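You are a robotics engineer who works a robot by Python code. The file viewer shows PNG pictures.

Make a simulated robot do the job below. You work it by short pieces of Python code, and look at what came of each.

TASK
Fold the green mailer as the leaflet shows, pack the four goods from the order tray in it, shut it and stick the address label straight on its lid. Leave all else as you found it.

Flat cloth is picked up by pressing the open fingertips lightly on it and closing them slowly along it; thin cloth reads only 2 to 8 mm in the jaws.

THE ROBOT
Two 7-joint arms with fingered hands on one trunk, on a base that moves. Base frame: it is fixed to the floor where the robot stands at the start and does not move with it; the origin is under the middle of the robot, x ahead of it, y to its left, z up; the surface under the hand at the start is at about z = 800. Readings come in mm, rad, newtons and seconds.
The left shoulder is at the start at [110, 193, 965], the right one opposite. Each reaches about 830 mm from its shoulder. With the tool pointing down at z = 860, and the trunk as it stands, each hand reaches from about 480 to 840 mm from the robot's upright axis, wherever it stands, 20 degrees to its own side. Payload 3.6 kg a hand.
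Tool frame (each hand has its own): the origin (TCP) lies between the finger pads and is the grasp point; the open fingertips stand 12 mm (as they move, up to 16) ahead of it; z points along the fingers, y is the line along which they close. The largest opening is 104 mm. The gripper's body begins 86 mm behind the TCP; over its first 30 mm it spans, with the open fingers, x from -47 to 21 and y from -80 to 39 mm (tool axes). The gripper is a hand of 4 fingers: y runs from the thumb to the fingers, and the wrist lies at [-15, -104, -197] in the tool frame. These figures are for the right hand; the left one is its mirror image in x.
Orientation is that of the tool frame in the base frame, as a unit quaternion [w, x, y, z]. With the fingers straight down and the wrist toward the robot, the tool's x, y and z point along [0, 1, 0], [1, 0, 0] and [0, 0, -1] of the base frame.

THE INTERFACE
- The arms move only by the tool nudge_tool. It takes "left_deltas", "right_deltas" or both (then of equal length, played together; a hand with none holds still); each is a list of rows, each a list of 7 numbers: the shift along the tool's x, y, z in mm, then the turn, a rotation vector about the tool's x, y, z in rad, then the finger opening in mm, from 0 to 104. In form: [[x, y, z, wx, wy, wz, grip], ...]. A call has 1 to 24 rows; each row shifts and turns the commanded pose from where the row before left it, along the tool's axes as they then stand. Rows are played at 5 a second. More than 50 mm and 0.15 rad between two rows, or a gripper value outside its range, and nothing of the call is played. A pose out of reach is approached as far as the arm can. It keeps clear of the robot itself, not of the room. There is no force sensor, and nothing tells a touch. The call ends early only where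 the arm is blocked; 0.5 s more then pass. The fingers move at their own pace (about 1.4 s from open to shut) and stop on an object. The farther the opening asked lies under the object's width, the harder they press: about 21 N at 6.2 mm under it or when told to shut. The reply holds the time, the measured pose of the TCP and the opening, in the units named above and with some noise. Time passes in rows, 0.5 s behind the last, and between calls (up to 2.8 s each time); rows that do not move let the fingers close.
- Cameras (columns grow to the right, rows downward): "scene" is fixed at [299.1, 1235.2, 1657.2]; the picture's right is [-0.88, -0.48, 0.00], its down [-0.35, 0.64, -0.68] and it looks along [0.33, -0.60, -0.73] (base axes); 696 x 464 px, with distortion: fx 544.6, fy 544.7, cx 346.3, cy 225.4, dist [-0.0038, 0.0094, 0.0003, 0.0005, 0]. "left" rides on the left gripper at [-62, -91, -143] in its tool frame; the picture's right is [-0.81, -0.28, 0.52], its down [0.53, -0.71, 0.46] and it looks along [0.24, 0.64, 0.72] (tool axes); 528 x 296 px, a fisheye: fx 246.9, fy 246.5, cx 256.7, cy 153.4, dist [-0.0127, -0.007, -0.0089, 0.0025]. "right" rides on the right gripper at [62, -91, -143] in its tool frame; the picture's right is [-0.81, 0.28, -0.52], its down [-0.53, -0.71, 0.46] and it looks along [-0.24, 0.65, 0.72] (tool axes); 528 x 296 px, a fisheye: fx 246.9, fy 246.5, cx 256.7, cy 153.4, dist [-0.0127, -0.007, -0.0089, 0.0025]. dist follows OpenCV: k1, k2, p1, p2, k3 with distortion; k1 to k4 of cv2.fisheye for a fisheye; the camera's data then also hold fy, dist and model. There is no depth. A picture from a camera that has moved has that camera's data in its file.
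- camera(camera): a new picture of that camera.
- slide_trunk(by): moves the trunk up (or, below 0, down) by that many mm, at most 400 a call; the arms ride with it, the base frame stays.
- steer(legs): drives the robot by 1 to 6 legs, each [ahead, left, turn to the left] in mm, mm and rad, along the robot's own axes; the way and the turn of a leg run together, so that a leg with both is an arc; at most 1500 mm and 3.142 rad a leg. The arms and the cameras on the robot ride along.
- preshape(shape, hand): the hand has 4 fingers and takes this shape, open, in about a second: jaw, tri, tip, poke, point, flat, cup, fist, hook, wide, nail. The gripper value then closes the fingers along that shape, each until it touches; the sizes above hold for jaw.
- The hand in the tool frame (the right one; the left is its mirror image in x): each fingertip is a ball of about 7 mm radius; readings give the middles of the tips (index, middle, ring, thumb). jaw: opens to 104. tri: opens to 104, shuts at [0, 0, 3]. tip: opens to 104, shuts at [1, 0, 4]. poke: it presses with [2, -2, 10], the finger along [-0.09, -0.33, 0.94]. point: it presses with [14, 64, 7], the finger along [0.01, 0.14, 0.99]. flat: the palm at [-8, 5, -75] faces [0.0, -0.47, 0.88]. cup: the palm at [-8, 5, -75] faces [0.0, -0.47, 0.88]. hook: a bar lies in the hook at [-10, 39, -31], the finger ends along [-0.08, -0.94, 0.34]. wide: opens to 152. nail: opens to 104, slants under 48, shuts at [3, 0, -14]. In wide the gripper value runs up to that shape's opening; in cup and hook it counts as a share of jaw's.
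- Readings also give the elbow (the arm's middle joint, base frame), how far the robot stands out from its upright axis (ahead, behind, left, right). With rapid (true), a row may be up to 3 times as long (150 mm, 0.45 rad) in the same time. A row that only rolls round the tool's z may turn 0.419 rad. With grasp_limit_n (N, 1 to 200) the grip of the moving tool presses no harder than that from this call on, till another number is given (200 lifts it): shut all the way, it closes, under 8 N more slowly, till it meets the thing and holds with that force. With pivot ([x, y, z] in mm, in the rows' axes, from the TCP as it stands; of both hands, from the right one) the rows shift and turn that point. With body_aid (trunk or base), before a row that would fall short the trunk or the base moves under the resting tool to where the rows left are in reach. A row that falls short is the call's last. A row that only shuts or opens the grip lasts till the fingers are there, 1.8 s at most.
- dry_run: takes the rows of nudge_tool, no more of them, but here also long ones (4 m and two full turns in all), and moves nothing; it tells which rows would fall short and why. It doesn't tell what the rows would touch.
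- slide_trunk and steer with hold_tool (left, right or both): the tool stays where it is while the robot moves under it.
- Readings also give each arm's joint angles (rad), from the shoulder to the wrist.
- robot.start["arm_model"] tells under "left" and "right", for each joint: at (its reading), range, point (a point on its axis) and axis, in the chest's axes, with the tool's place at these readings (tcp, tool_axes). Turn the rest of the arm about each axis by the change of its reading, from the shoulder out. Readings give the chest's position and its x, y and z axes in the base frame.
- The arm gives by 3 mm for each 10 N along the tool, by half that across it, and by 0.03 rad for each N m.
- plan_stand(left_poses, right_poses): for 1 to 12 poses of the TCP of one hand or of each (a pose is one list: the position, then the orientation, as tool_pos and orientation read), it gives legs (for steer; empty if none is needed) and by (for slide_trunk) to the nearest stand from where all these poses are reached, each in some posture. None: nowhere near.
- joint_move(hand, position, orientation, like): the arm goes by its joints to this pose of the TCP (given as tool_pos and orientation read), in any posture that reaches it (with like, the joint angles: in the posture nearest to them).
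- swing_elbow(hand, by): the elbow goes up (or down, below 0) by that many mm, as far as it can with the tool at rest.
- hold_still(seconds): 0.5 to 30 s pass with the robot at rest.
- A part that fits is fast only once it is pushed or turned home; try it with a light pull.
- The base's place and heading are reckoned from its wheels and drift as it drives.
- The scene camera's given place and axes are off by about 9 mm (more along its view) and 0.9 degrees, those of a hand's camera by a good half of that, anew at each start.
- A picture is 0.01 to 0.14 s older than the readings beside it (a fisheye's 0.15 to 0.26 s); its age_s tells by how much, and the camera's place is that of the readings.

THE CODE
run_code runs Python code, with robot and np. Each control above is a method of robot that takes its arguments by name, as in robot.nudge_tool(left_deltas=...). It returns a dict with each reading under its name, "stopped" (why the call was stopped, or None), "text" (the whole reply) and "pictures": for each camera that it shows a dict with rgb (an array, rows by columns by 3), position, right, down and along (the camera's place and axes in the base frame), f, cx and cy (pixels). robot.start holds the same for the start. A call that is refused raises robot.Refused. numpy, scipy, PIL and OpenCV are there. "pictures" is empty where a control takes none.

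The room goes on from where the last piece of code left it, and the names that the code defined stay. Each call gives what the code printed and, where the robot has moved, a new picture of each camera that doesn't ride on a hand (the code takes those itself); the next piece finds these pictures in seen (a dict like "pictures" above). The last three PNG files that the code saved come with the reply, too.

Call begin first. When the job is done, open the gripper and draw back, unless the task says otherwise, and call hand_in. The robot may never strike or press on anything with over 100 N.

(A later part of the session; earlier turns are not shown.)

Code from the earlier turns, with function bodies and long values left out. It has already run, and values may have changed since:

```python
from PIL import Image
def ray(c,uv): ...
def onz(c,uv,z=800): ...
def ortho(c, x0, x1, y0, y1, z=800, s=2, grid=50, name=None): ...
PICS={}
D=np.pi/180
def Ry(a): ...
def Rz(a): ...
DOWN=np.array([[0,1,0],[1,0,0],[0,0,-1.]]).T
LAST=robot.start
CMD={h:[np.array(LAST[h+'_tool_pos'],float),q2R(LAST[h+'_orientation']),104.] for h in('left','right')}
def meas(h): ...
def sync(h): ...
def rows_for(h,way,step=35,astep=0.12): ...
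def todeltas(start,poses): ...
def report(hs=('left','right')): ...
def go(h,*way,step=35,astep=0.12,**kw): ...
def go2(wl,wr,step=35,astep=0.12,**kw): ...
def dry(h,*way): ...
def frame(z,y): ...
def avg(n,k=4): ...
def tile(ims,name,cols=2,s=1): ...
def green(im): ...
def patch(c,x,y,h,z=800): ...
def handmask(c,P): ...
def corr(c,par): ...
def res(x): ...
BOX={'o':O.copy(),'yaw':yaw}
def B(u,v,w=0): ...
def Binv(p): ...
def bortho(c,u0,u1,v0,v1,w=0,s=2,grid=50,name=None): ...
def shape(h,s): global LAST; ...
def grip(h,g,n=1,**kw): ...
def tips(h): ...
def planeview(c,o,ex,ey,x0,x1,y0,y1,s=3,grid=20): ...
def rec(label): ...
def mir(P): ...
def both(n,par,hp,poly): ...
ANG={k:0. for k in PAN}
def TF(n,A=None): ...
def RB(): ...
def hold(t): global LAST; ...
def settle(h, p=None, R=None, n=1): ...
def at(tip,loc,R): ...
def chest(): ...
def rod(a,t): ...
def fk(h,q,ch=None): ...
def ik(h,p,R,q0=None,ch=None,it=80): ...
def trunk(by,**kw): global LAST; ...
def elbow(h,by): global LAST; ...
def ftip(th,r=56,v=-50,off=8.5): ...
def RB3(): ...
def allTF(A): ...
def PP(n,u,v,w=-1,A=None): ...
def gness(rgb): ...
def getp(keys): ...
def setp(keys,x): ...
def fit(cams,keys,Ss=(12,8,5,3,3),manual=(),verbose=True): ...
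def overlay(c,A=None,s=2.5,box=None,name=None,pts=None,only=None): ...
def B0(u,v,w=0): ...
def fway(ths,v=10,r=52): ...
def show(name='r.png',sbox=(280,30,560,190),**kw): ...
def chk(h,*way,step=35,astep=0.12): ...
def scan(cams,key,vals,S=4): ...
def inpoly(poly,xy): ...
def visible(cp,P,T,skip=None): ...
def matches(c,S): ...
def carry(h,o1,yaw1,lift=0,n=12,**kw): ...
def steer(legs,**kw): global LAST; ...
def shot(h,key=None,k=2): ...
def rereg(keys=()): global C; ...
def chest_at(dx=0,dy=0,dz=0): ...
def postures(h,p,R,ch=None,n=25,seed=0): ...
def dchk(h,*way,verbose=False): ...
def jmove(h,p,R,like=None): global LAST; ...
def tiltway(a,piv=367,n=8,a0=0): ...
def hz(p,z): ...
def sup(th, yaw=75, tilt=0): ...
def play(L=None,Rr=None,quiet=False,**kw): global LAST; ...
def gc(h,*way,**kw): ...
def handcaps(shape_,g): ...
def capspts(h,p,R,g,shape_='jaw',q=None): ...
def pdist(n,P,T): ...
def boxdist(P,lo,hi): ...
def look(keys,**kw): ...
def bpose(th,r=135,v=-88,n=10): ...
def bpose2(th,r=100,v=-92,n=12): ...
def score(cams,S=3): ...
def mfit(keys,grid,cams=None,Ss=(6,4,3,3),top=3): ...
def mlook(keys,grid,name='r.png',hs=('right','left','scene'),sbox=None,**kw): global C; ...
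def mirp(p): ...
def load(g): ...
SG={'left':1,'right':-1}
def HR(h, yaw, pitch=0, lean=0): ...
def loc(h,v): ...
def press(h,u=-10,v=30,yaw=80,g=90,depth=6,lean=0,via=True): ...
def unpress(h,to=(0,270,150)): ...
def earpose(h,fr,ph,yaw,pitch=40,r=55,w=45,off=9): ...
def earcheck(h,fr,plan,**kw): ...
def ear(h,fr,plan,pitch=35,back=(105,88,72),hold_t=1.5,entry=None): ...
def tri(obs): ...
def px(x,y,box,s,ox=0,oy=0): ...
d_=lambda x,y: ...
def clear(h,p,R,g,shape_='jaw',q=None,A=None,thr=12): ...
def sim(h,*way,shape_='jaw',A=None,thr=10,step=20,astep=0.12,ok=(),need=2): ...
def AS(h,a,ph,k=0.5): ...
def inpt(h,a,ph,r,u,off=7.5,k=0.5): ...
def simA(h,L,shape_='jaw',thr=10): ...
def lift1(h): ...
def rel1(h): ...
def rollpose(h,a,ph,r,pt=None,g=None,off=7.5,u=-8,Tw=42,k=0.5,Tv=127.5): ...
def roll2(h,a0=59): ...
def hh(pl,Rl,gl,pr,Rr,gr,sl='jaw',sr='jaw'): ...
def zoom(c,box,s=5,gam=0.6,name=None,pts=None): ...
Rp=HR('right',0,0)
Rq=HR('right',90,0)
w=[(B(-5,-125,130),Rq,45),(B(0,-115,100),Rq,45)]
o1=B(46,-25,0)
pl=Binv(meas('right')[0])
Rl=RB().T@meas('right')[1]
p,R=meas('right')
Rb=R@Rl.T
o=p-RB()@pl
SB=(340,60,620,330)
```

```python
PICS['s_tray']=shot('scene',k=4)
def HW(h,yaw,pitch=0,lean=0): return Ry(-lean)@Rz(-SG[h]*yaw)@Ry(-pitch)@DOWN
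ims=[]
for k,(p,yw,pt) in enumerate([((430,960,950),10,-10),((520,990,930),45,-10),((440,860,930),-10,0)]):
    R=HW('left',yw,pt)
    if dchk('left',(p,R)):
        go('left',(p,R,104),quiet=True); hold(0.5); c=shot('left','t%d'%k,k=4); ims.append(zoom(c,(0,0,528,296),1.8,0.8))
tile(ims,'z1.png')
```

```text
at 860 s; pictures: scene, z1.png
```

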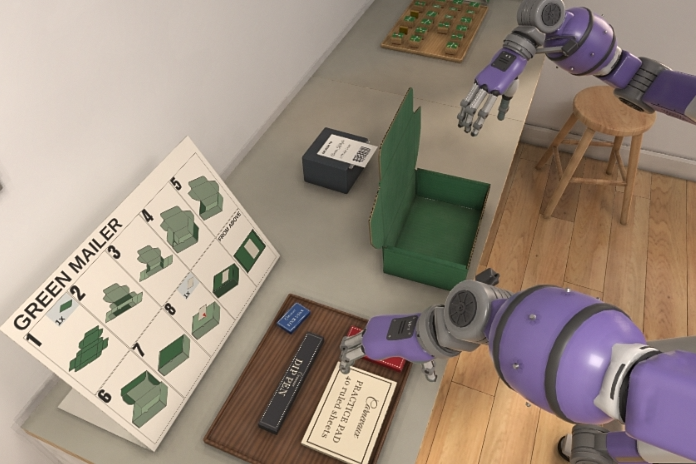

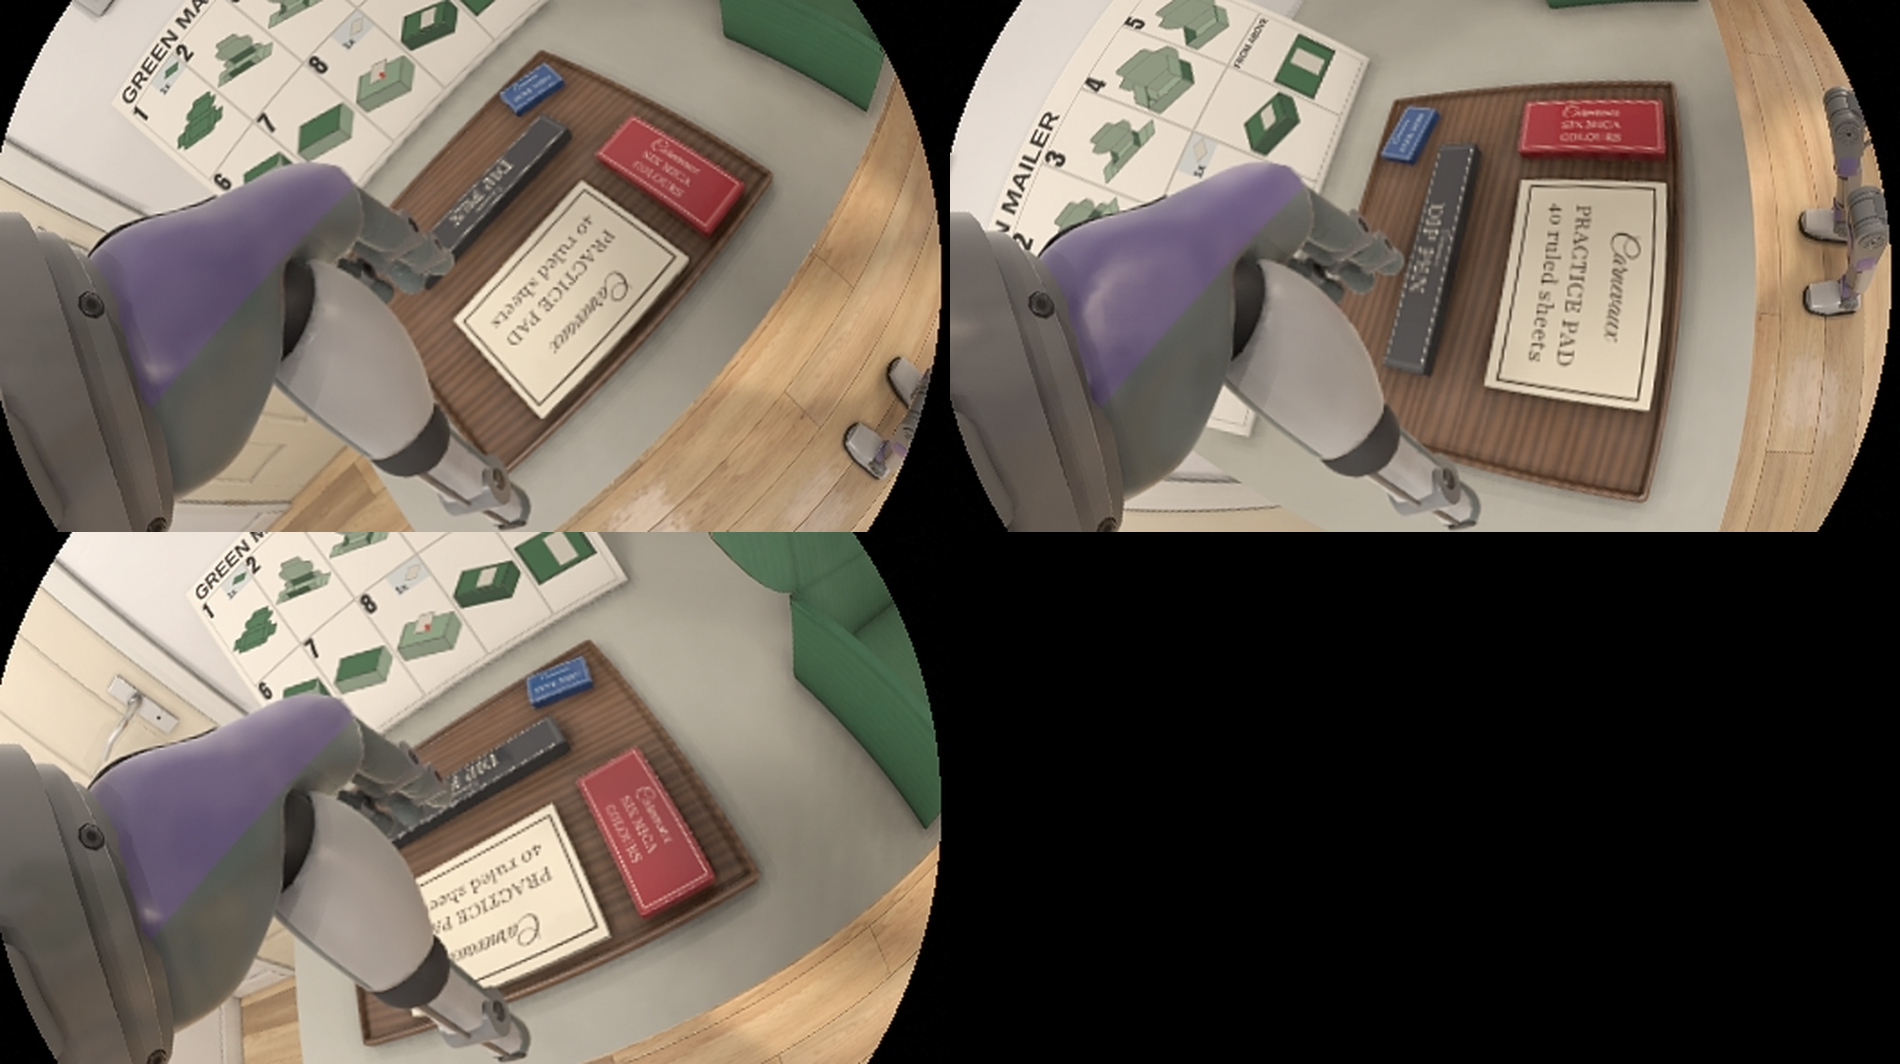

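```python
def U(k,x,y): 
    ox,oy=[(0,0),(950,0),(0,532)][k]; return (PICS['t%d'%k],((x-ox+0.5)/1.8-0.5,(y-oy+0.5)/1.8-0.5))
OB={'pad':[[U(0,583,181),U(1,1521,180),U(2,553,804)],[U(0,688,258),U(1,1667,182),U(2,610,936)],[U(0,543,419),U(1,1650,410)],[U(0,454,320),U(1,1485,386)]],
'red':[[U(0,636,116),U(1,1527,101),U(2,637,746)],[U(0,743,178),U(1,1662,101),U(2,714,884)],[U(0,707,234),U(1,1665,153),U(2,643,917)],[U(0,596,153),U(1,1522,151),U(2,577,780)]],
'black':[[U(0,542,116),U(1,1442,146),U(2,551,717)],[U(0,571,129),U(1,1479,144),U(2,569,740)]],
'blue':[[U(0,549,64),U(1,1411,109),U(2,583,657)],[U(0,565,80),U(1,1438,108),U(2,593,678)],[U(0,518,111),U(1,1412,159),U(2,533,702)],[U(0,501,95),U(1,1383,157),U(2,527,680)]]}
for n,L in OB.items():
    print(n); 
    for o_ in L: print('  ',tri(o_))
ims=[ortho(PICS[k],390,720,690,1070,z=818,s=2.4,grid=50) for k in('t0','t1','t2','s_tray')]
tile(ims,'z1.png')
```

```text
pad
   (array([541.28, 838.38, 815.65]), [[-0.1, 0.6], [-0.4, -0.6], [0.2, 0.1]])
   (array([436.44, 827.73, 817.47]), [[1.1, 1.2], [-1.0, -0.6], [-0.6, -0.4]])
   (array([420.46, 973.82, 817.8 ]), [[-0.1, 1.2], [-0.7, -1.1]])
   (array([524.03, 985.55, 818.25]), [[0.1, 1.2], [-0.9, -1.2]])
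red
   (array([551.17, 766.51, 820.16]), [[-0.6, -0.1], [-0.2, -0.5], [0.4, 0.8]])
   (array([443.35, 758.38, 822.31]), [[1.4, 4.3], [-0.5, -1.6], [-0.8, -3.8]])
   (array([439.3 , 805.41, 818.55]), [[0.9, 0.6], [-0.8, -0.3], [-0.5, -0.0]])
   (array([546.04, 815.71, 822.16]), [[0.7, 1.5], [-1.8, -1.5], [-0.1, 0.6]])
black
   (array([613.07, 816.87, 823.07]), [[0.9, 0.2], [-0.9, -0.2], [-0.4, 0.3]])
   (array([583.38, 810.75, 820.43]), [[0.4, 0.5], [-1.4, -1.0], [0.1, 1.1]])
blue
   (array([664.89, 769.15, 817.52]), [[-0.9, 0.8], [-0.7, -1.4], [0.8, 0.9]])
   (array([634.69, 772.12, 818.01]), [[0.2, -0.5], [-0.8, -0.3], [0.0, 1.2]])
   (array([641.63, 826.47, 818.88]), [[0.2, 0.5], [-1.1, -1.0], [0.2, 0.8]])
   (array([674.04, 824.05, 817.68]), [[0.0, 1.0], [-0.9, -1.1], [0.3, 0.3]])
at 860 s; pictures: z1.png
```

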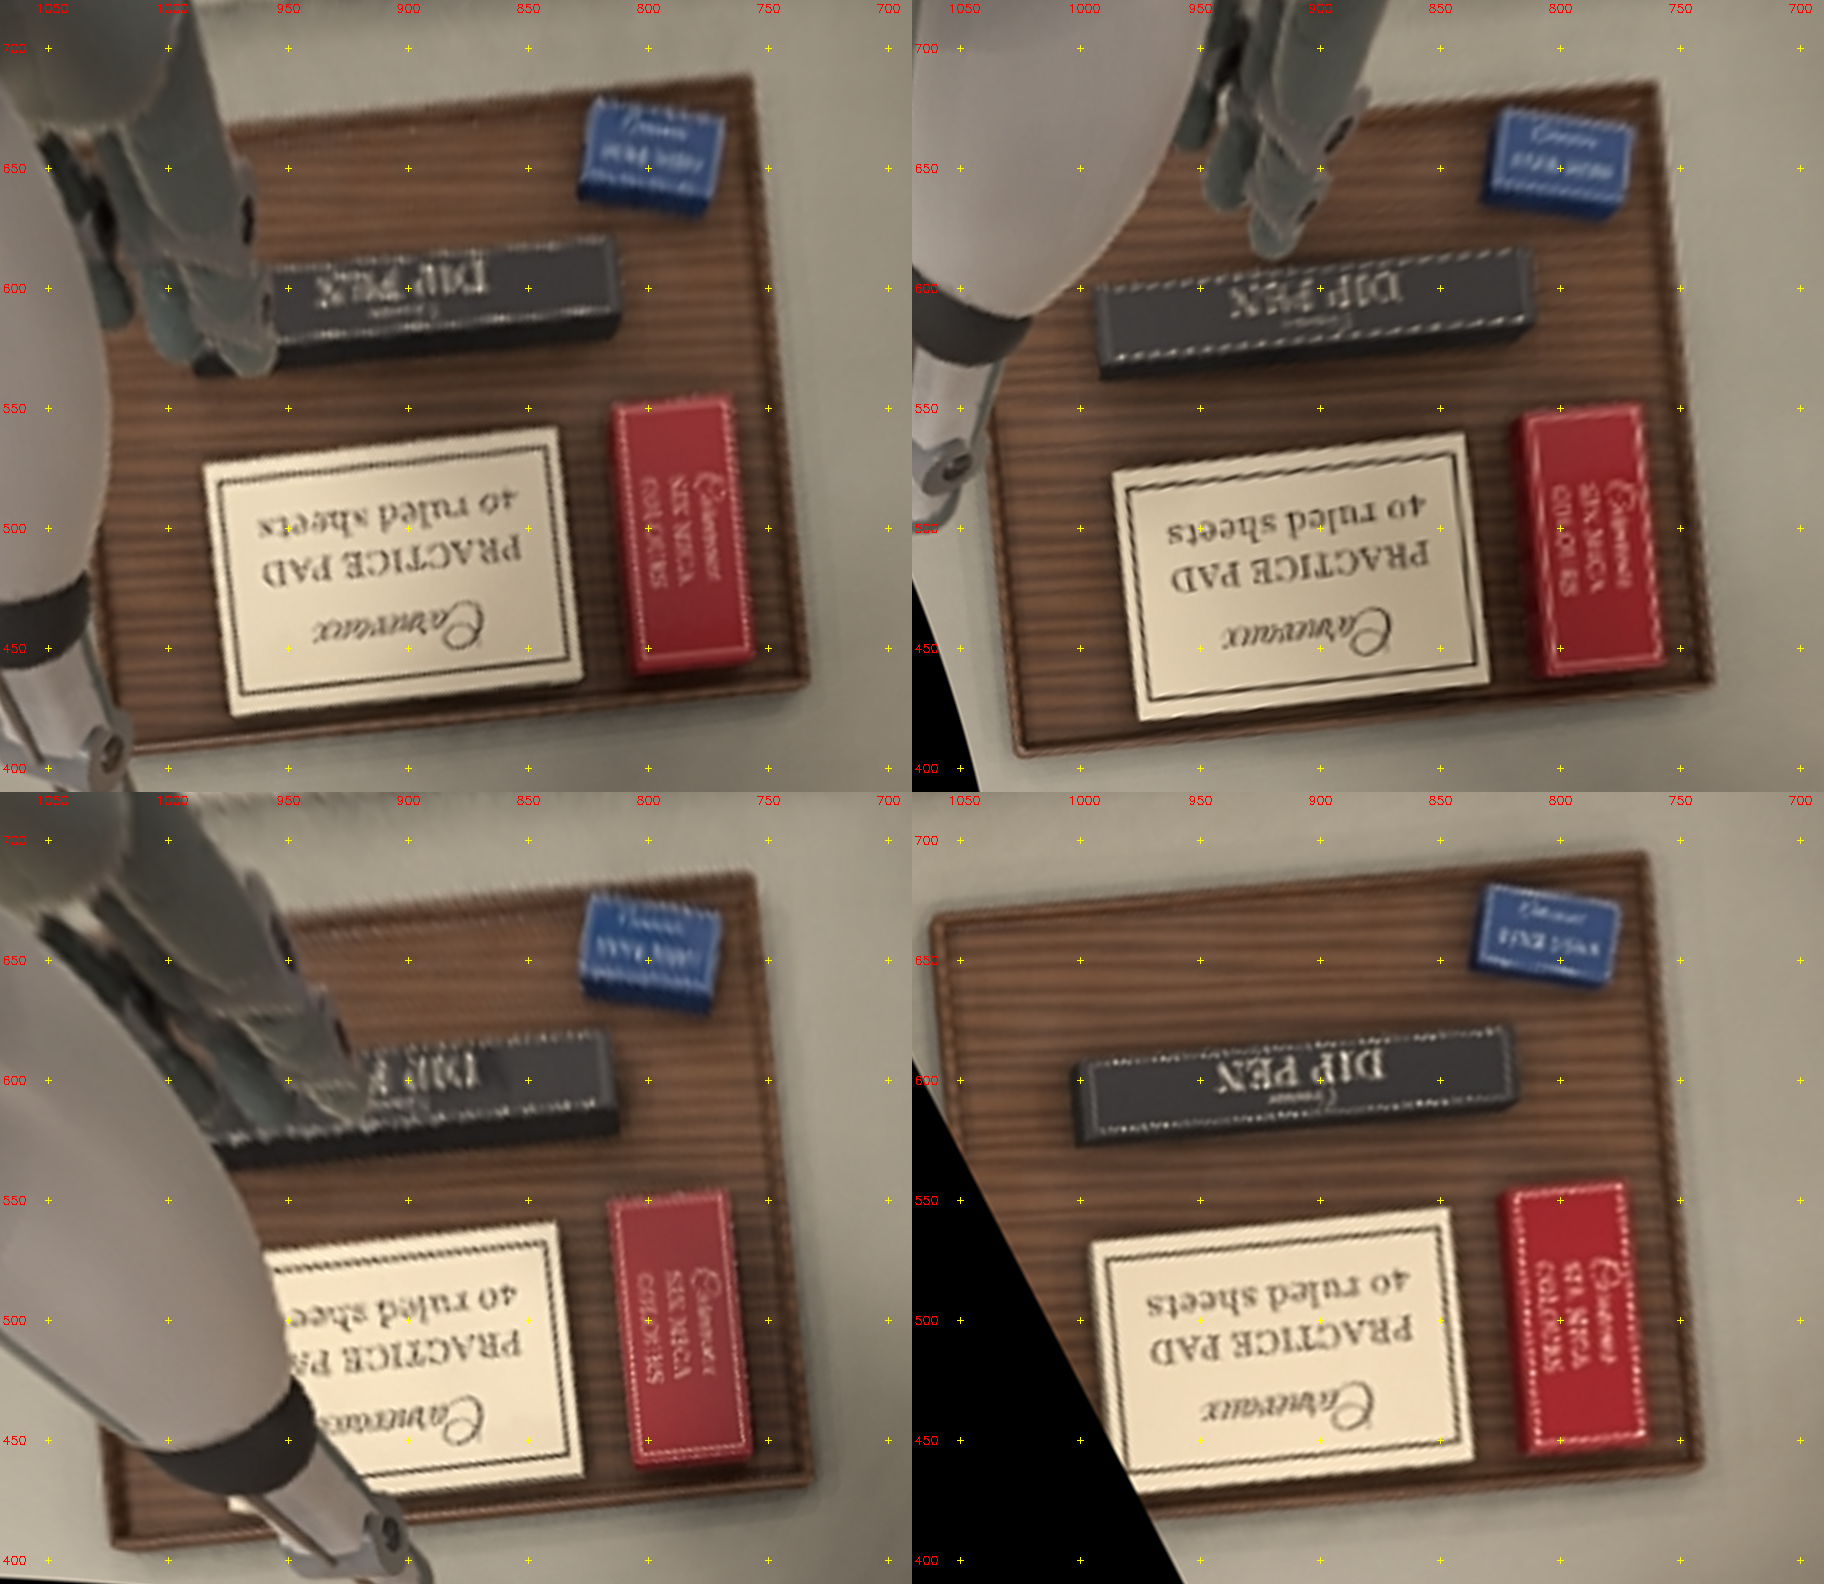

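```python
for o_ in [[U(0,772,177),U(1,1676,84),U(2,759,878)],[U(0,541,51),U(1,1396,88),U(2,587,641)],[U(1,1646,499),U(2,364,1043)]]: print(tri(o_))
GD={'pad':dict(c=(480.6,906.3),yaw=6.2,l=(105,148),top=817,bot=806),'red':dict(c=(495,786),yaw=4.8,l=(109,49),top=822,bot=806),
'black':dict(c=(591.5,902),yaw=4.7,l=(32,180),top=823,bot=806),'blue':dict(c=(654,797.5),yaw=-8.5,l=(32,55),top=818,bot=806)}
def gpts(n,z=None,step=6):
    g=GD[n]; a,b=g['l'][0]/2,g['l'][1]/2; Q=np.array([(-a,-b),(a,-b),(a,b),(-a,b),(-a,-b)]); P=np.concatenate([np.linspace(p,q,int(np.linalg.norm(q-p)/step)+2) for p,q in zip(Q[:-1],Q[1:])])
    return np.c_[P,np.zeros(len(P))]@Rz(g['yaw']).T+[*g['c'],g['top'] if z is None else z]
R=HW('left',-6,35); p=(420,985,885)
print(dchk('left',(p,R)))
gc('left',((430,960,930),HW('left',-6,15)),(p,R)); hold(0.5); c=shot('left','t3',k=4)
z1=zoom(c,(180,0,528,296),3,0.7,None,np.concatenate([gpts(n,step=15) for n in GD]))
tile([z1,zoom(c,(180,0,528,296),3,0.7)],'z1.png')
```

```text
(array([433.63, 732.1 , 812.57]), [[1.2, 0.8], [-1.2, -0.5], [-0.7, 0.2]])
(array([674.  , 760.73, 830.16]), [[1.2, -1.5], [1.2, 2.2], [-1.5, -1.3]])
(array([ 406.06, 1024.51,  817.13]), [[-0.9, -0.6], [-0.2, 0.9]])
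True
left pos [418.9 986.9 883.1] err [-1.1  1.9 -1.9] rot err [ 0.29 -0.19  0.38] w 97.7 J [ 1.74  1.74 -1.72  1.98 -0.74 -0.33  2.26] elb [ -32.  992. 1129.]
at 869 s; pictures: scene
```

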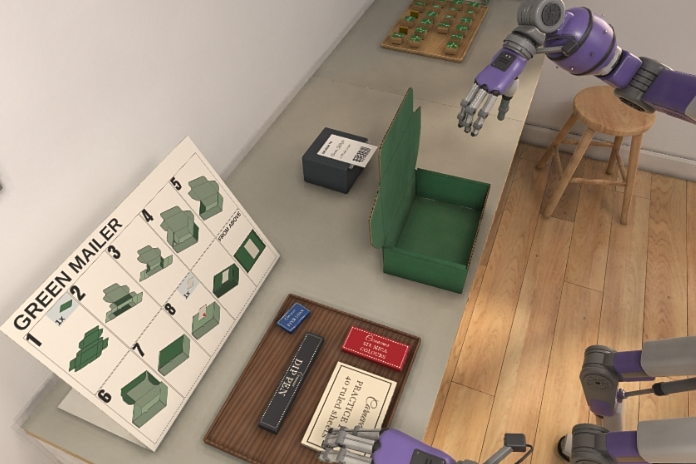

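```python
Image.fromarray(z1).save('z1.png'); zoom(c,(260,60,480,296),6,0.7,'z2.png'); print(Binv(tips('left')))
```

```text
[[ 33.96 491.73 111.23]
 [ 35.29 508.   110.6 ]
 [ 36.18 525.56 115.51]
 [-62.9  501.7   45.33]]
at 869 s; pictures: z1.png, z2.png
```

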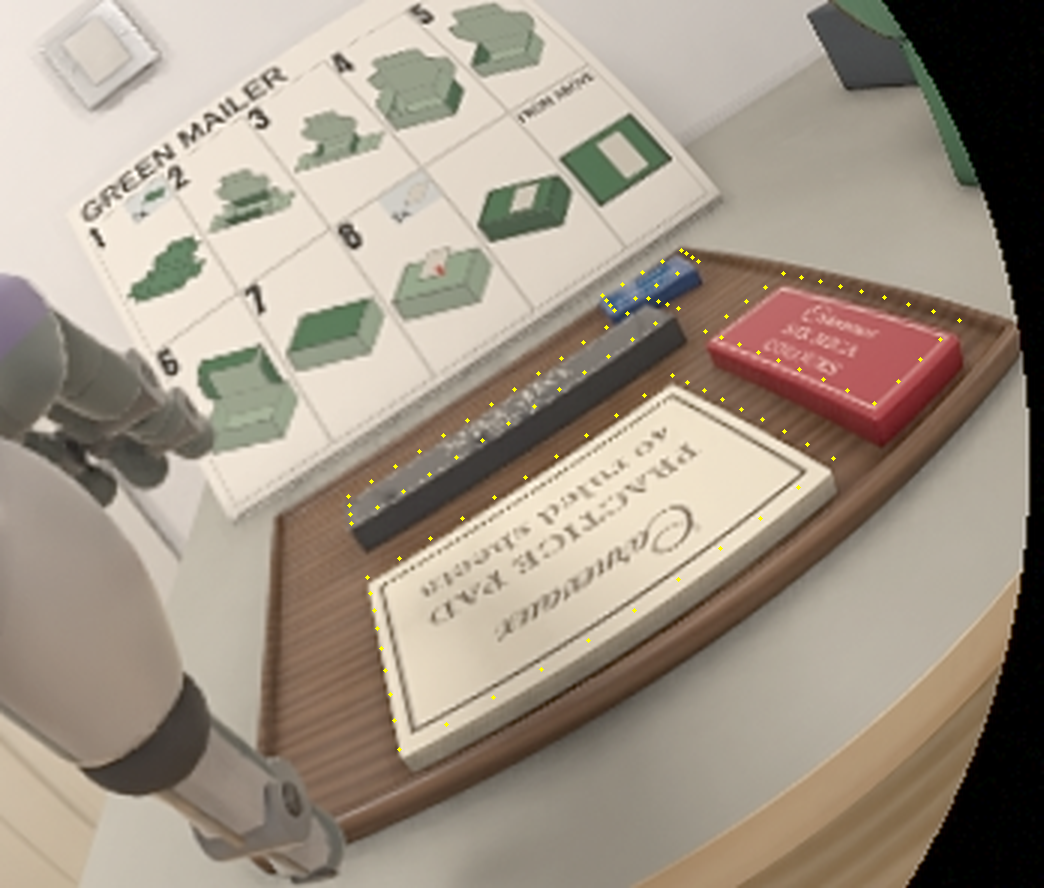

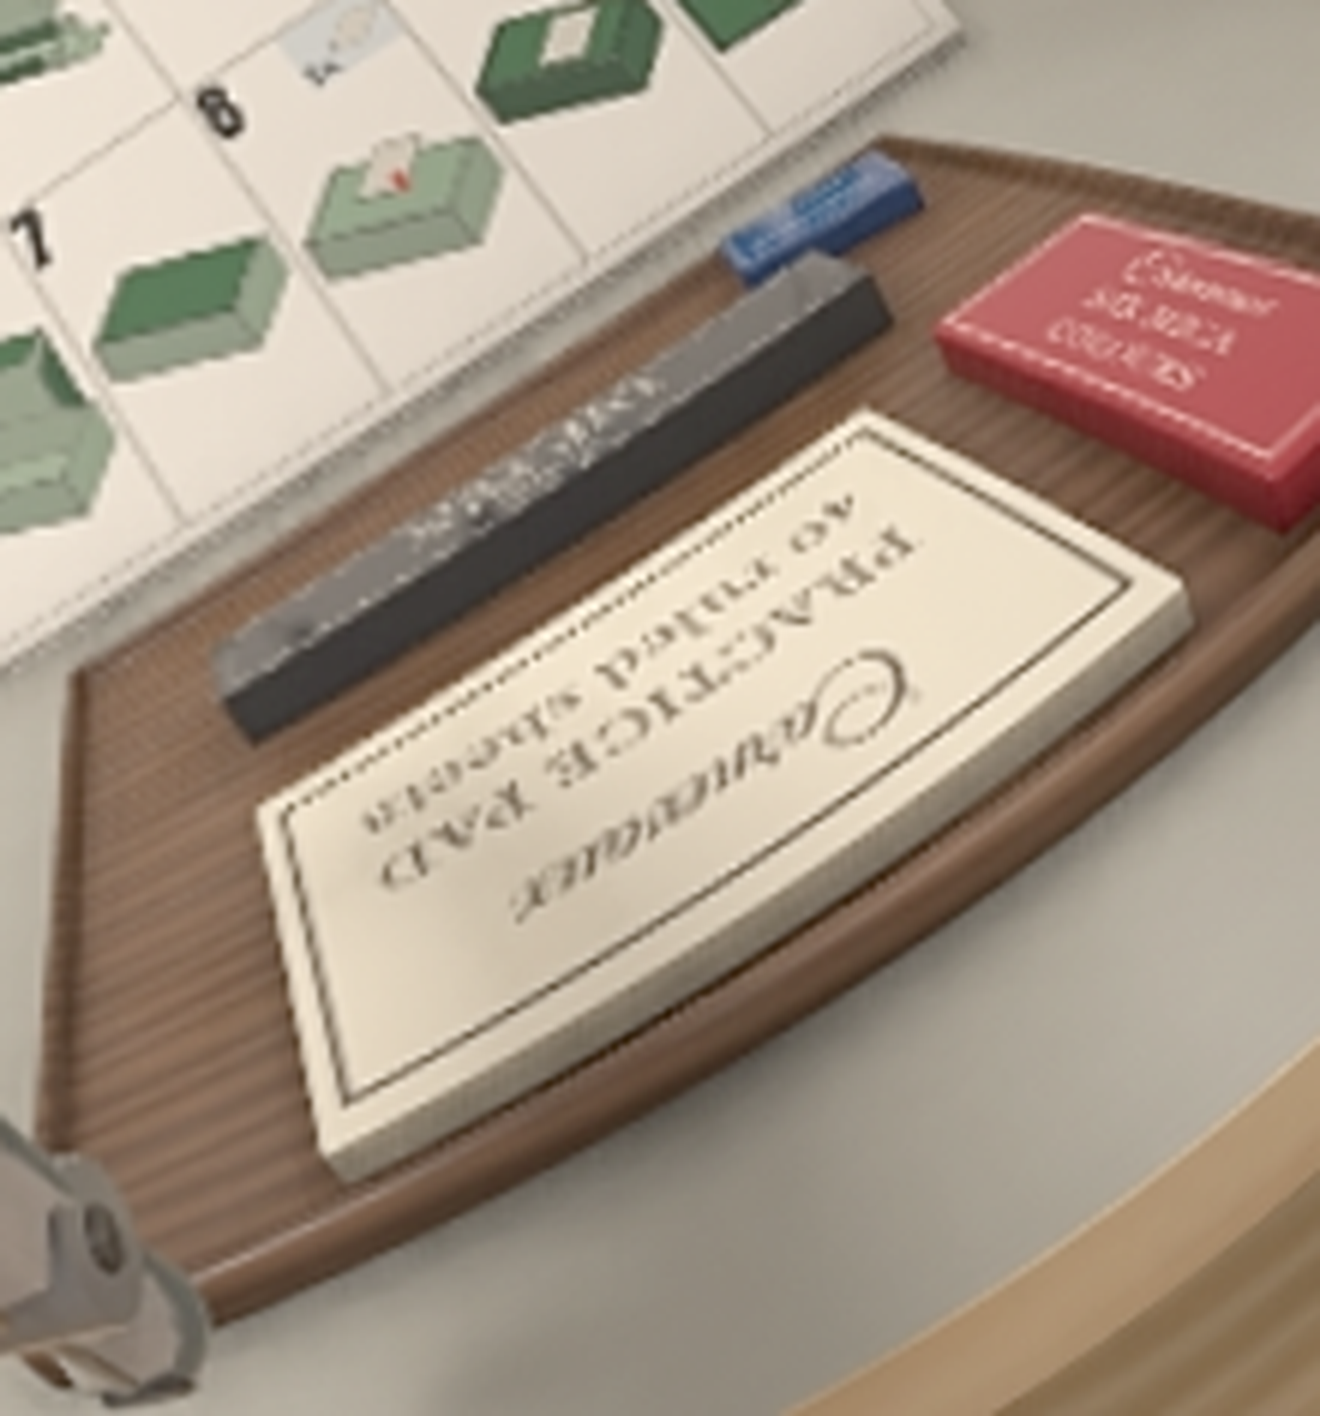

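```python
def U3(x,y): return (PICS['t3'],((x+0.5)/6-0.5+260,(y+0.5)/6-0.5+60))
ex={'pad':[U3(866,408),U3(1182,579),U3(326,1148),U3(259,808)],'red':[U3(1087,214),None,U3(1268,478),U3(936,322)],'black':[U3(820,252),U3(868,275)],'blue':[U3(880,153),U3(912,178),U3(738,265),U3(722,240)]}
TR={}
for n,L in OB.items():
    print(n); TR[n]=[]
    for o_,e_ in zip(L,ex[n]):
        r_=tri(o_+([e_] if e_ else [])); TR[n].append(r_[0]); print('  ',r_)
def below(P,ob):
    c,uv=ob; d=ray(c,uv)[0]; t=((P-c['position'])[:2]@d[:2])/(d[:2]@d[:2]); return c['position']+t*d
print(below(TR['pad'][2],U3(350,1180)),below(TR['pad'][1],U3(1195,620)),below(TR['red'][2],U3(1287,530)),below(TR['black'][1],U3(892,320)),below(TR['blue'][1],U3(923,204)))
print(tri([U(0,541,51),U(1,1396,88),U(2,587,641),U3(884,135)]))
c=PICS['t3']; print(tri([U(0,772,177),U(1,1676,84),U(2,759,878),(c,((1017+.5)/3-.5+180,(325+.5)/3-.5))]))
print(onz(c,U3(223,700)[1],TR['black'][1][2]),onz(PICS['t1'],U(1,1424,367)[1],TR['black'][1][2]),onz(PICS['t1'],U(1,1383,367)[1],TR['black'][1][2]))
```

```text
pad
   (array([542.22, 838.41, 813.67]), [[-0.2, 0.9], [-0.6, 0.1], [0.5, 0.2], [0.3, -1.1]])
   (array([436.79, 827.64, 814.99]), [[1.0, 1.7], [-1.3, 0.4], [-0.0, -0.3], [0.4, -1.7]])
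   (array([420.59, 974.13, 815.02]), [[0.3, 1.3], [-1.0, -0.7], [0.0, -0.4]])
   (array([525.82, 986.31, 813.91]), [[0.6, 1.4], [-1.3, -0.6], [0.2, -0.5]])
red
   (array([552.76, 766.19, 817.35]), [[-0.9, 0.4], [-0.7, 0.6], [0.7, 1.1], [0.7, -1.7]])
   (array([443.35, 758.38, 822.31]), [[1.4, 4.3], [-0.5, -1.6], [-0.8, -3.8]])
   (array([439.63, 805.55, 817.21]), [[0.6, 1.0], [-1.1, 0.4], [-0.5, 0.0], [0.9, -1.3]])
   (array([547.49, 815.17, 819.15]), [[0.8, 1.9], [-2.1, -0.7], [0.8, 0.8], [-0.3, -1.2]])
black
   (array([614.74, 815.91, 820.55]), [[1.2, 0.3], [-0.9, 0.2], [0.6, 0.3], [-1.0, -0.4]])
   (array([583.83, 811.66, 819.98]), [[-0.1, 0.9], [-1.7, -0.3], [-0.5, 1.4], [1.6, -1.2]])
blue
   (array([666.39, 768.96, 815.85]), [[-1.0, 1.1], [-0.9, -0.9], [1.0, 1.1], [0.3, -0.8]])
   (array([636.71, 772.19, 815.57]), [[-0.1, -0.0], [-1.2, 0.7], [0.1, 1.5], [1.0, -1.5]])
   (array([641.94, 827.37, 818.63]), [[-0.2, 0.9], [-1.4, -0.4], [-0.3, 1.1], [1.3, -1.0]])
   (array([675.08, 823.89, 816.5 ]), [[0.0, 1.1], [-1.0, -0.8], [0.5, 0.4], [-0.0, -0.4]])
[420.39 974.58 807.14] [436.97 828.04 805.8 ] [439.66 805.59 806.46] [584.45 813.8  807.03] [637.7  775.01 806.22]
(array([684.07, 757.32, 819.16]), [[1.2, -0.3], [0.3, 4.9], [0.7, -0.6], [-0.3, -3.8]])
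(array([434.03, 731.57, 810.71]), [[1.0, 1.1], [-1.4, 0.1], [-0.5, 0.3], [0.4, -1.1]])
[[568.42 992.22 819.98]] [[567.34 986.71 819.98]] [[598.28 995.86 819.98]]
at 869 s; pictures: none, as the robot has not moved
```

```python
GD['pad'].update(c=(481.3,906.6),yaw=6.3,top=814,bot=805.5); GD['red'].update(c=(496,786),top=818,bot=805.5); GD['black'].update(c=(591.5,903),top=820,bot=805.5); GD['blue'].update(c=(655,798),top=816,bot=805.5)
def GP(n,a=0,b=0,z=0): g=GD[n]; return np.array([*g['c'],0])+Rz(g['yaw'])@[a,b,0]+[0,0,z]
Rg=HW('left',-6.3)
gc('left',(GP('pad',0,0,930),Rg)); shape('left','wide'); hold(0.8); print(LAST['left_fingertips'],LAST['left_width'])
grip('left',124); hold(0.4); print(LAST['left_fingertips'],LAST['left_width'])
Rb=HR('left',0,0)
print(dchk('left',(GP('pad',10,0,820),Rg,100),(GP('pad',10,0,930),Rg),(B(0,0,125),Rb),(B(0,0,15),Rb),verbose=True))
for g_ in (114,104): grip('left',g_); hold(0.4); print(g_,LAST['left_fingertips'],LAST['left_width'])
grip('left',124)
```

```text
left pos [478.9 908.7 930. ] err [-2.4  2.1  0. ] rot err [ 0.   -0.   -0.14] w 97.7 J [ 1.39  1.23 -0.66  1.81  1.11 -1.25  0.48] elb [ 102.  982. 1057.]
[[-6.3, 81.9, -13.7], [11.5, 82.4, -13.3], [28.6, 82.9, -17.0], [0.3, -84.0, -14.9]] 151.6
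Traceback (most recent call last):
  File "code130", line 5, in <module>
    grip('left',124); hold(0.4); print(LAST['left_fingertips'],LAST['left_width'])
                      ~~~~^^^^^
  File "code15", line 4, in hold
    LAST=robot.hold_still(seconds=t)
Refused: 0.4 is not a number from 0.5 to 30
at 877 s; pictures: scene
```

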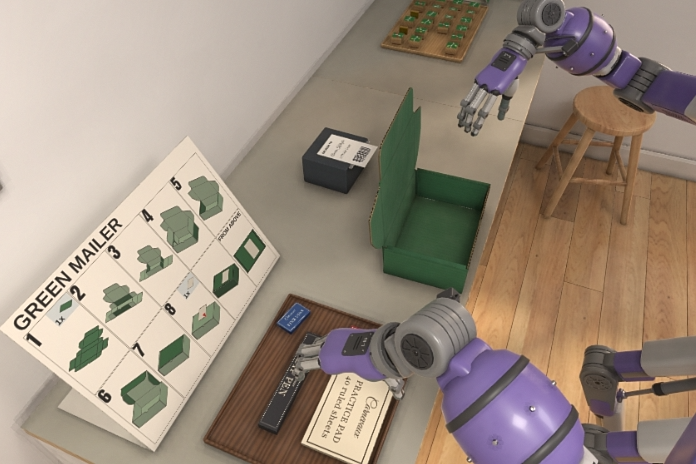

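```python
hold(0.5); print(LAST['left_fingertips'],LAST['left_width'])
Rb=HR('left',0,0)
print(dchk('left',(GP('pad',10,0,820),Rg,100),(GP('pad',10,0,930),Rg),(B(0,0,125),Rb),(B(0,0,15),Rb),verbose=True))
for g_ in (114,104,94): grip('left',g_); hold(0.5); print(g_,LAST['left_fingertips'],LAST['left_width'])
grip('left',124)
```

```text
[[-5.8, 68.0, -3.4], [10.5, 68.7, -2.2], [27.6, 70.5, -6.3], [0.7, -68.7, -4.2]] 124.9
left 21 rows: every row is in reach
True
114 [[-5.9, 63.1, -0.2], [10.7, 64.9, 1.4], [28.1, 65.4, -3.0], [0.8, -63.9, -1.2]] 114.5
104 [[-5.6, 58.6, 2.7], [10.9, 58.8, 4.0], [28.2, 60.5, -0.5], [-0.2, -58.6, 2.1]] 104.2
94 [[-6.4, 54.2, 4.0], [10.9, 53.3, 3.6], [26.6, 55.3, 0.0], [0.4, -54.7, 2.4]] 92.7
at 883 s; pictures: scene
```

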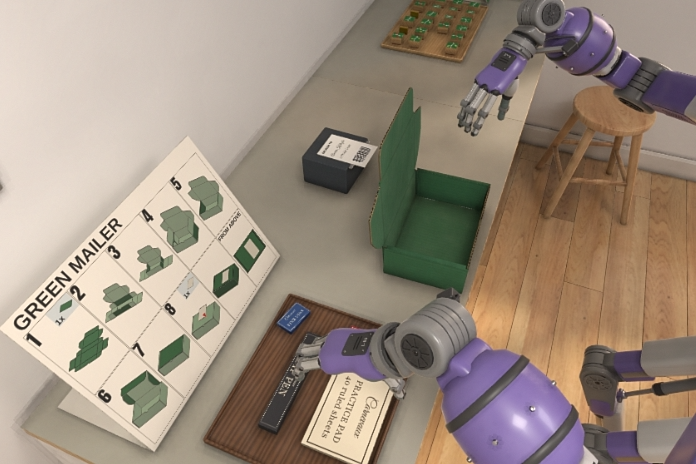

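```python
def Gi(n,P): g=GD[n]; return (np.asarray(P)-[*g['c'],0])@Rz(g['yaw'])
TW=np.array([0.7,-68.7,-4.2]); th=lambda a,z:(at(GP('pad',a,0,z),TW,Rg),Rg)
gc('left',th(-65,840),step=25,quiet=True); settle('left'); print(Gi('pad',tips('left')))
go('left',th(-65,820),step=8,quiet=True); print(Gi('pad',tips('left')))
c=shot('left',k=3); zoom(c,(180,60,528,296),4,0.7,'z1.png',np.concatenate([gpts(n,step=15) for n in GD])); print()
```

```text
[[ 72.54  -6.29 839.49]
 [ 72.88  11.21 838.42]
 [ 72.82  28.51 841.64]
 [-66.28  -0.34 840.3 ]]
[[ 74.73  -9.24 819.6 ]
 [ 75.07   8.26 818.48]
 [ 75.01  25.57 821.65]
 [-64.09  -3.29 820.41]]
at 886 s; pictures: scene, z1.png
```

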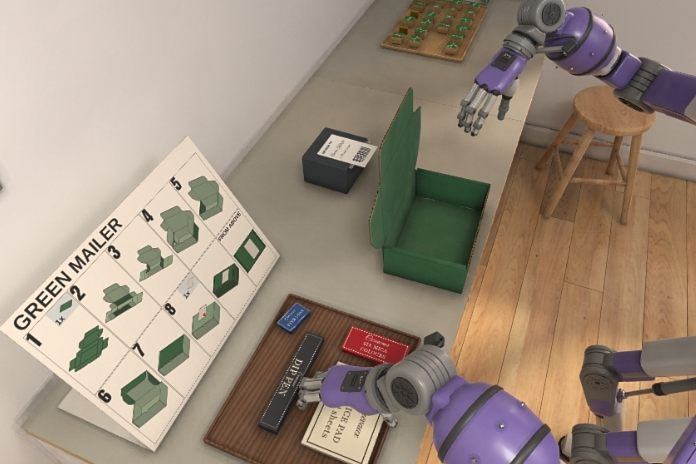

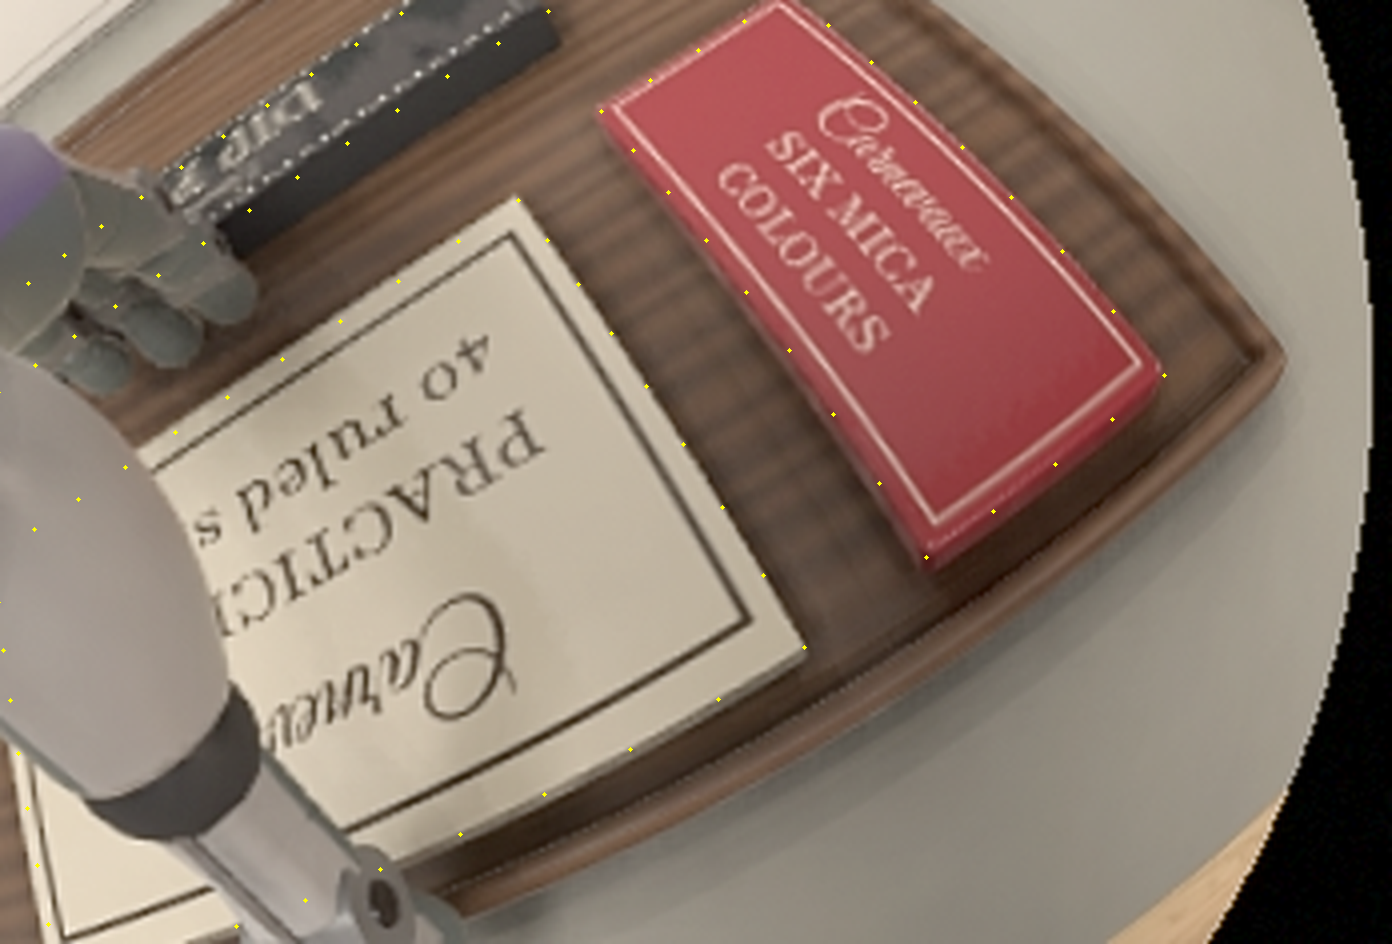

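```python
th=lambda a,z:(at(GP('pad',a,2,z),TW,Rg),Rg)
go('left',th(-61,818.3),th(-57,818),th(-52,816),th(-44,815.5),th(-36,815.5),step=5); print(Gi('pad',tips('left')))
c=shot('left','p1',k=3); zoom(c,(180,60,528,296),4,0.7,'z1.png',np.concatenate([gpts(n,step=15) for n in GD]))
ortho(c,400,680,720,1000,z=814,s=3.5,grid=50,name='z2.png'); print()
```

```text
left pos [512.8 910.2 809.9] err [-0.86 -1.28 -1.4 ] rot err [ 0.1  -0.4   0.02] w 124.4 J [ 1.24  1.07 -0.73  1.6   0.93 -1.01  0.44] elb [ 123.  960. 1005.]
[[100.48  -6.35 813.68]
 [100.88  11.15 812.61]
 [100.85  28.44 815.82]
 [-38.32  -0.01 813.7 ]]
at 888 s; pictures: scene, z1.png, z2.png
```

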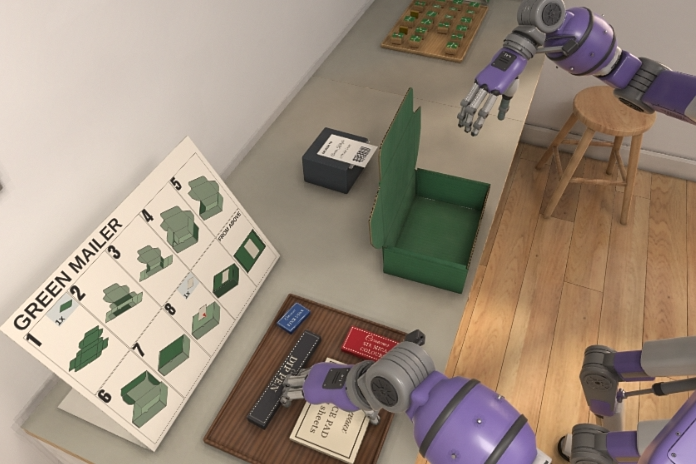

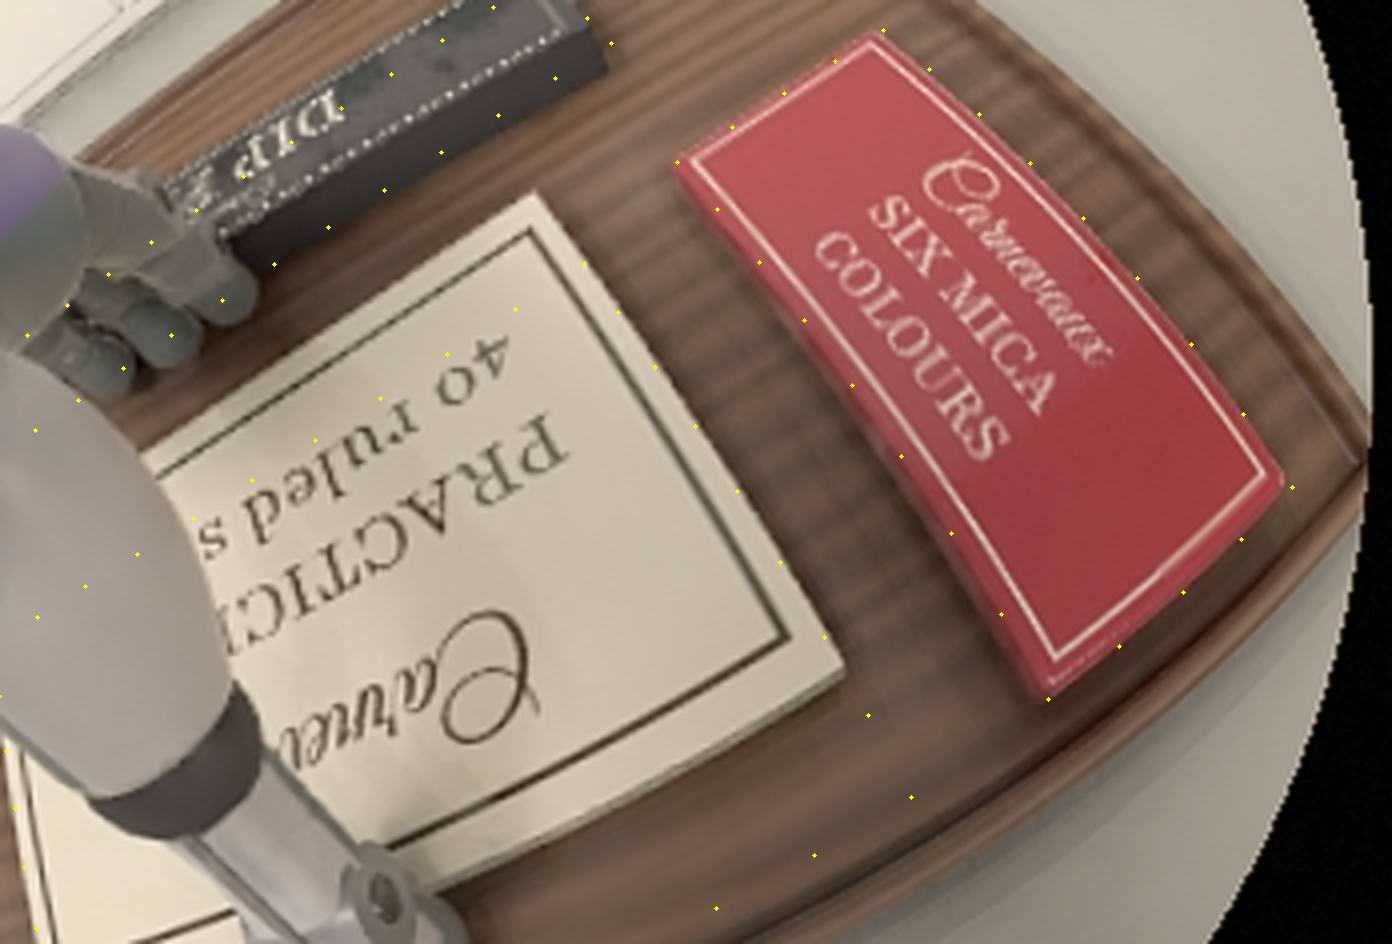

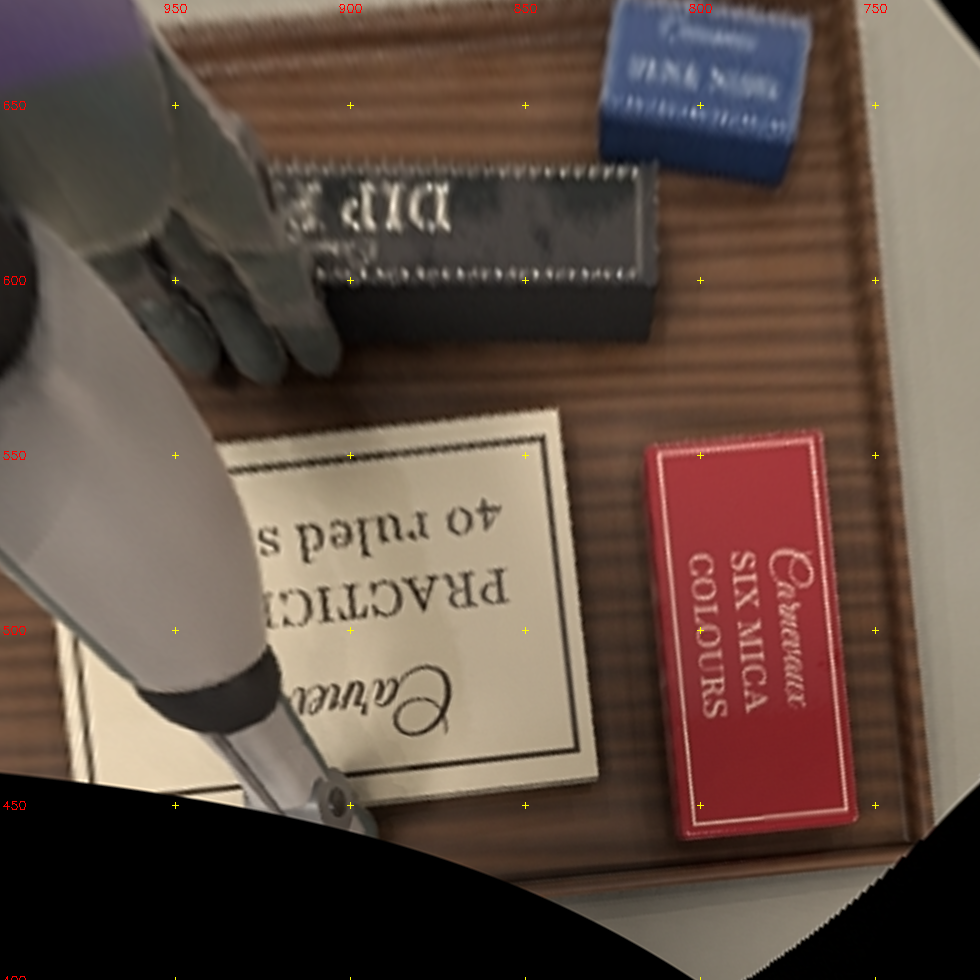

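```python
GD['pad'].update(c=(502.7,908.6),yaw=6.2)
Rg2=Rg@Ry(-4)
go('left',(GP('pad',0,-2,814),Rg2,124),step=6,quiet=True); settle('left'); grip('left',116); print(Gi('pad',tips('left')))
for z in (812,810,808):
    go('left',(GP('pad',0,-2,z),Rg2)); print(Gi('pad',tips('left'))[:,2])
```

```text
[[ 59.18  -8.05 813.28]
 [ 63.37   8.78 813.44]
 [ 61.44  24.8  814.27]
 [-57.98  -1.31 814.14]]
left pos [502.7 905.3 816.1] err [-0.22 -1.31  4.1 ] rot err [-0.04 -0.28 -0.37] w 114.6 J [ 1.21  1.11 -0.7   1.62  1.03 -0.96  0.42] elb [ 112.  968. 1011.]
[814.62 815.31 816.27 818.1 ]
left pos [502.8 906.7 813. ] err [-0.12  0.09  3.  ] rot err [ 0.15 -0.76 -0.35] w 113.6 J [ 1.2   1.11 -0.7   1.62  1.02 -0.95  0.43] elb [ 106.  968. 1012.]
[812.86 813.19 815.05 814.46]
left pos [502.9 907.8 813.9] err [-0.02  1.19  5.9 ] rot err [ 0.17 -1.08 -0.42] w 113.1 J [ 1.19  1.11 -0.7   1.62  1.02 -0.95  0.43] elb [ 110.  967. 1010.]
[814.12 813.59 816.32 814.98]
at 892 s; pictures: scene
```

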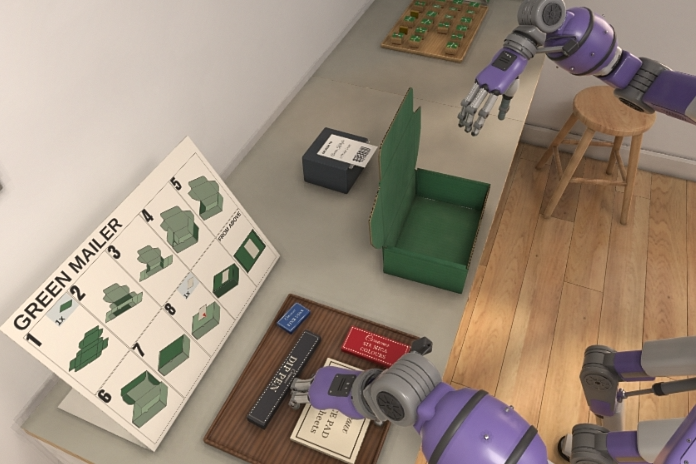

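```python
go('left',(GP('pad',0,-2,813.5),Rg2),quiet=True)
grip('left',60,grasp_limit_n=16); hold(0.5); report(['left']); print(Gi('pad',tips('left')))
go('left',(CMD['left'][0]+[0,0,28],None),step=6); print(Gi('pad',tips('left')))
c=shot('left','p2',k=3); zoom(c,(120,0,528,296),3.5,0.7,'z1.png'); print()
```

```text
left pos [503.  905.  818.7] err [ 0.08 -1.61  5.2 ] rot err [-0.13 -0.21 -0.37] w 92.0 J [ 1.21  1.11 -0.7   1.62  1.03 -0.98  0.42] elb [ 112.  966. 1012.]
[[ 52.99 -10.23 815.43]
 [ 54.07   6.78 815.  ]
 [ 53.75  23.77 816.97]
 [-60.59  -4.8  817.5 ]]
left pos [503.6 908.6 841.6] err [0.68 1.99 0.1 ] rot err [-0.15  0.12 -0.38] w 69.5 J [ 1.27  1.13 -0.72  1.64  1.07 -1.02  0.42] elb [ 111.  970. 1023.]
[[ 42.76  -6.48 837.94]
 [ 37.54  10.17 837.65]
 [ 40.03  27.74 839.58]
 [-39.31   0.25 838.17]]
at 896 s; pictures: scene, z1.png
```

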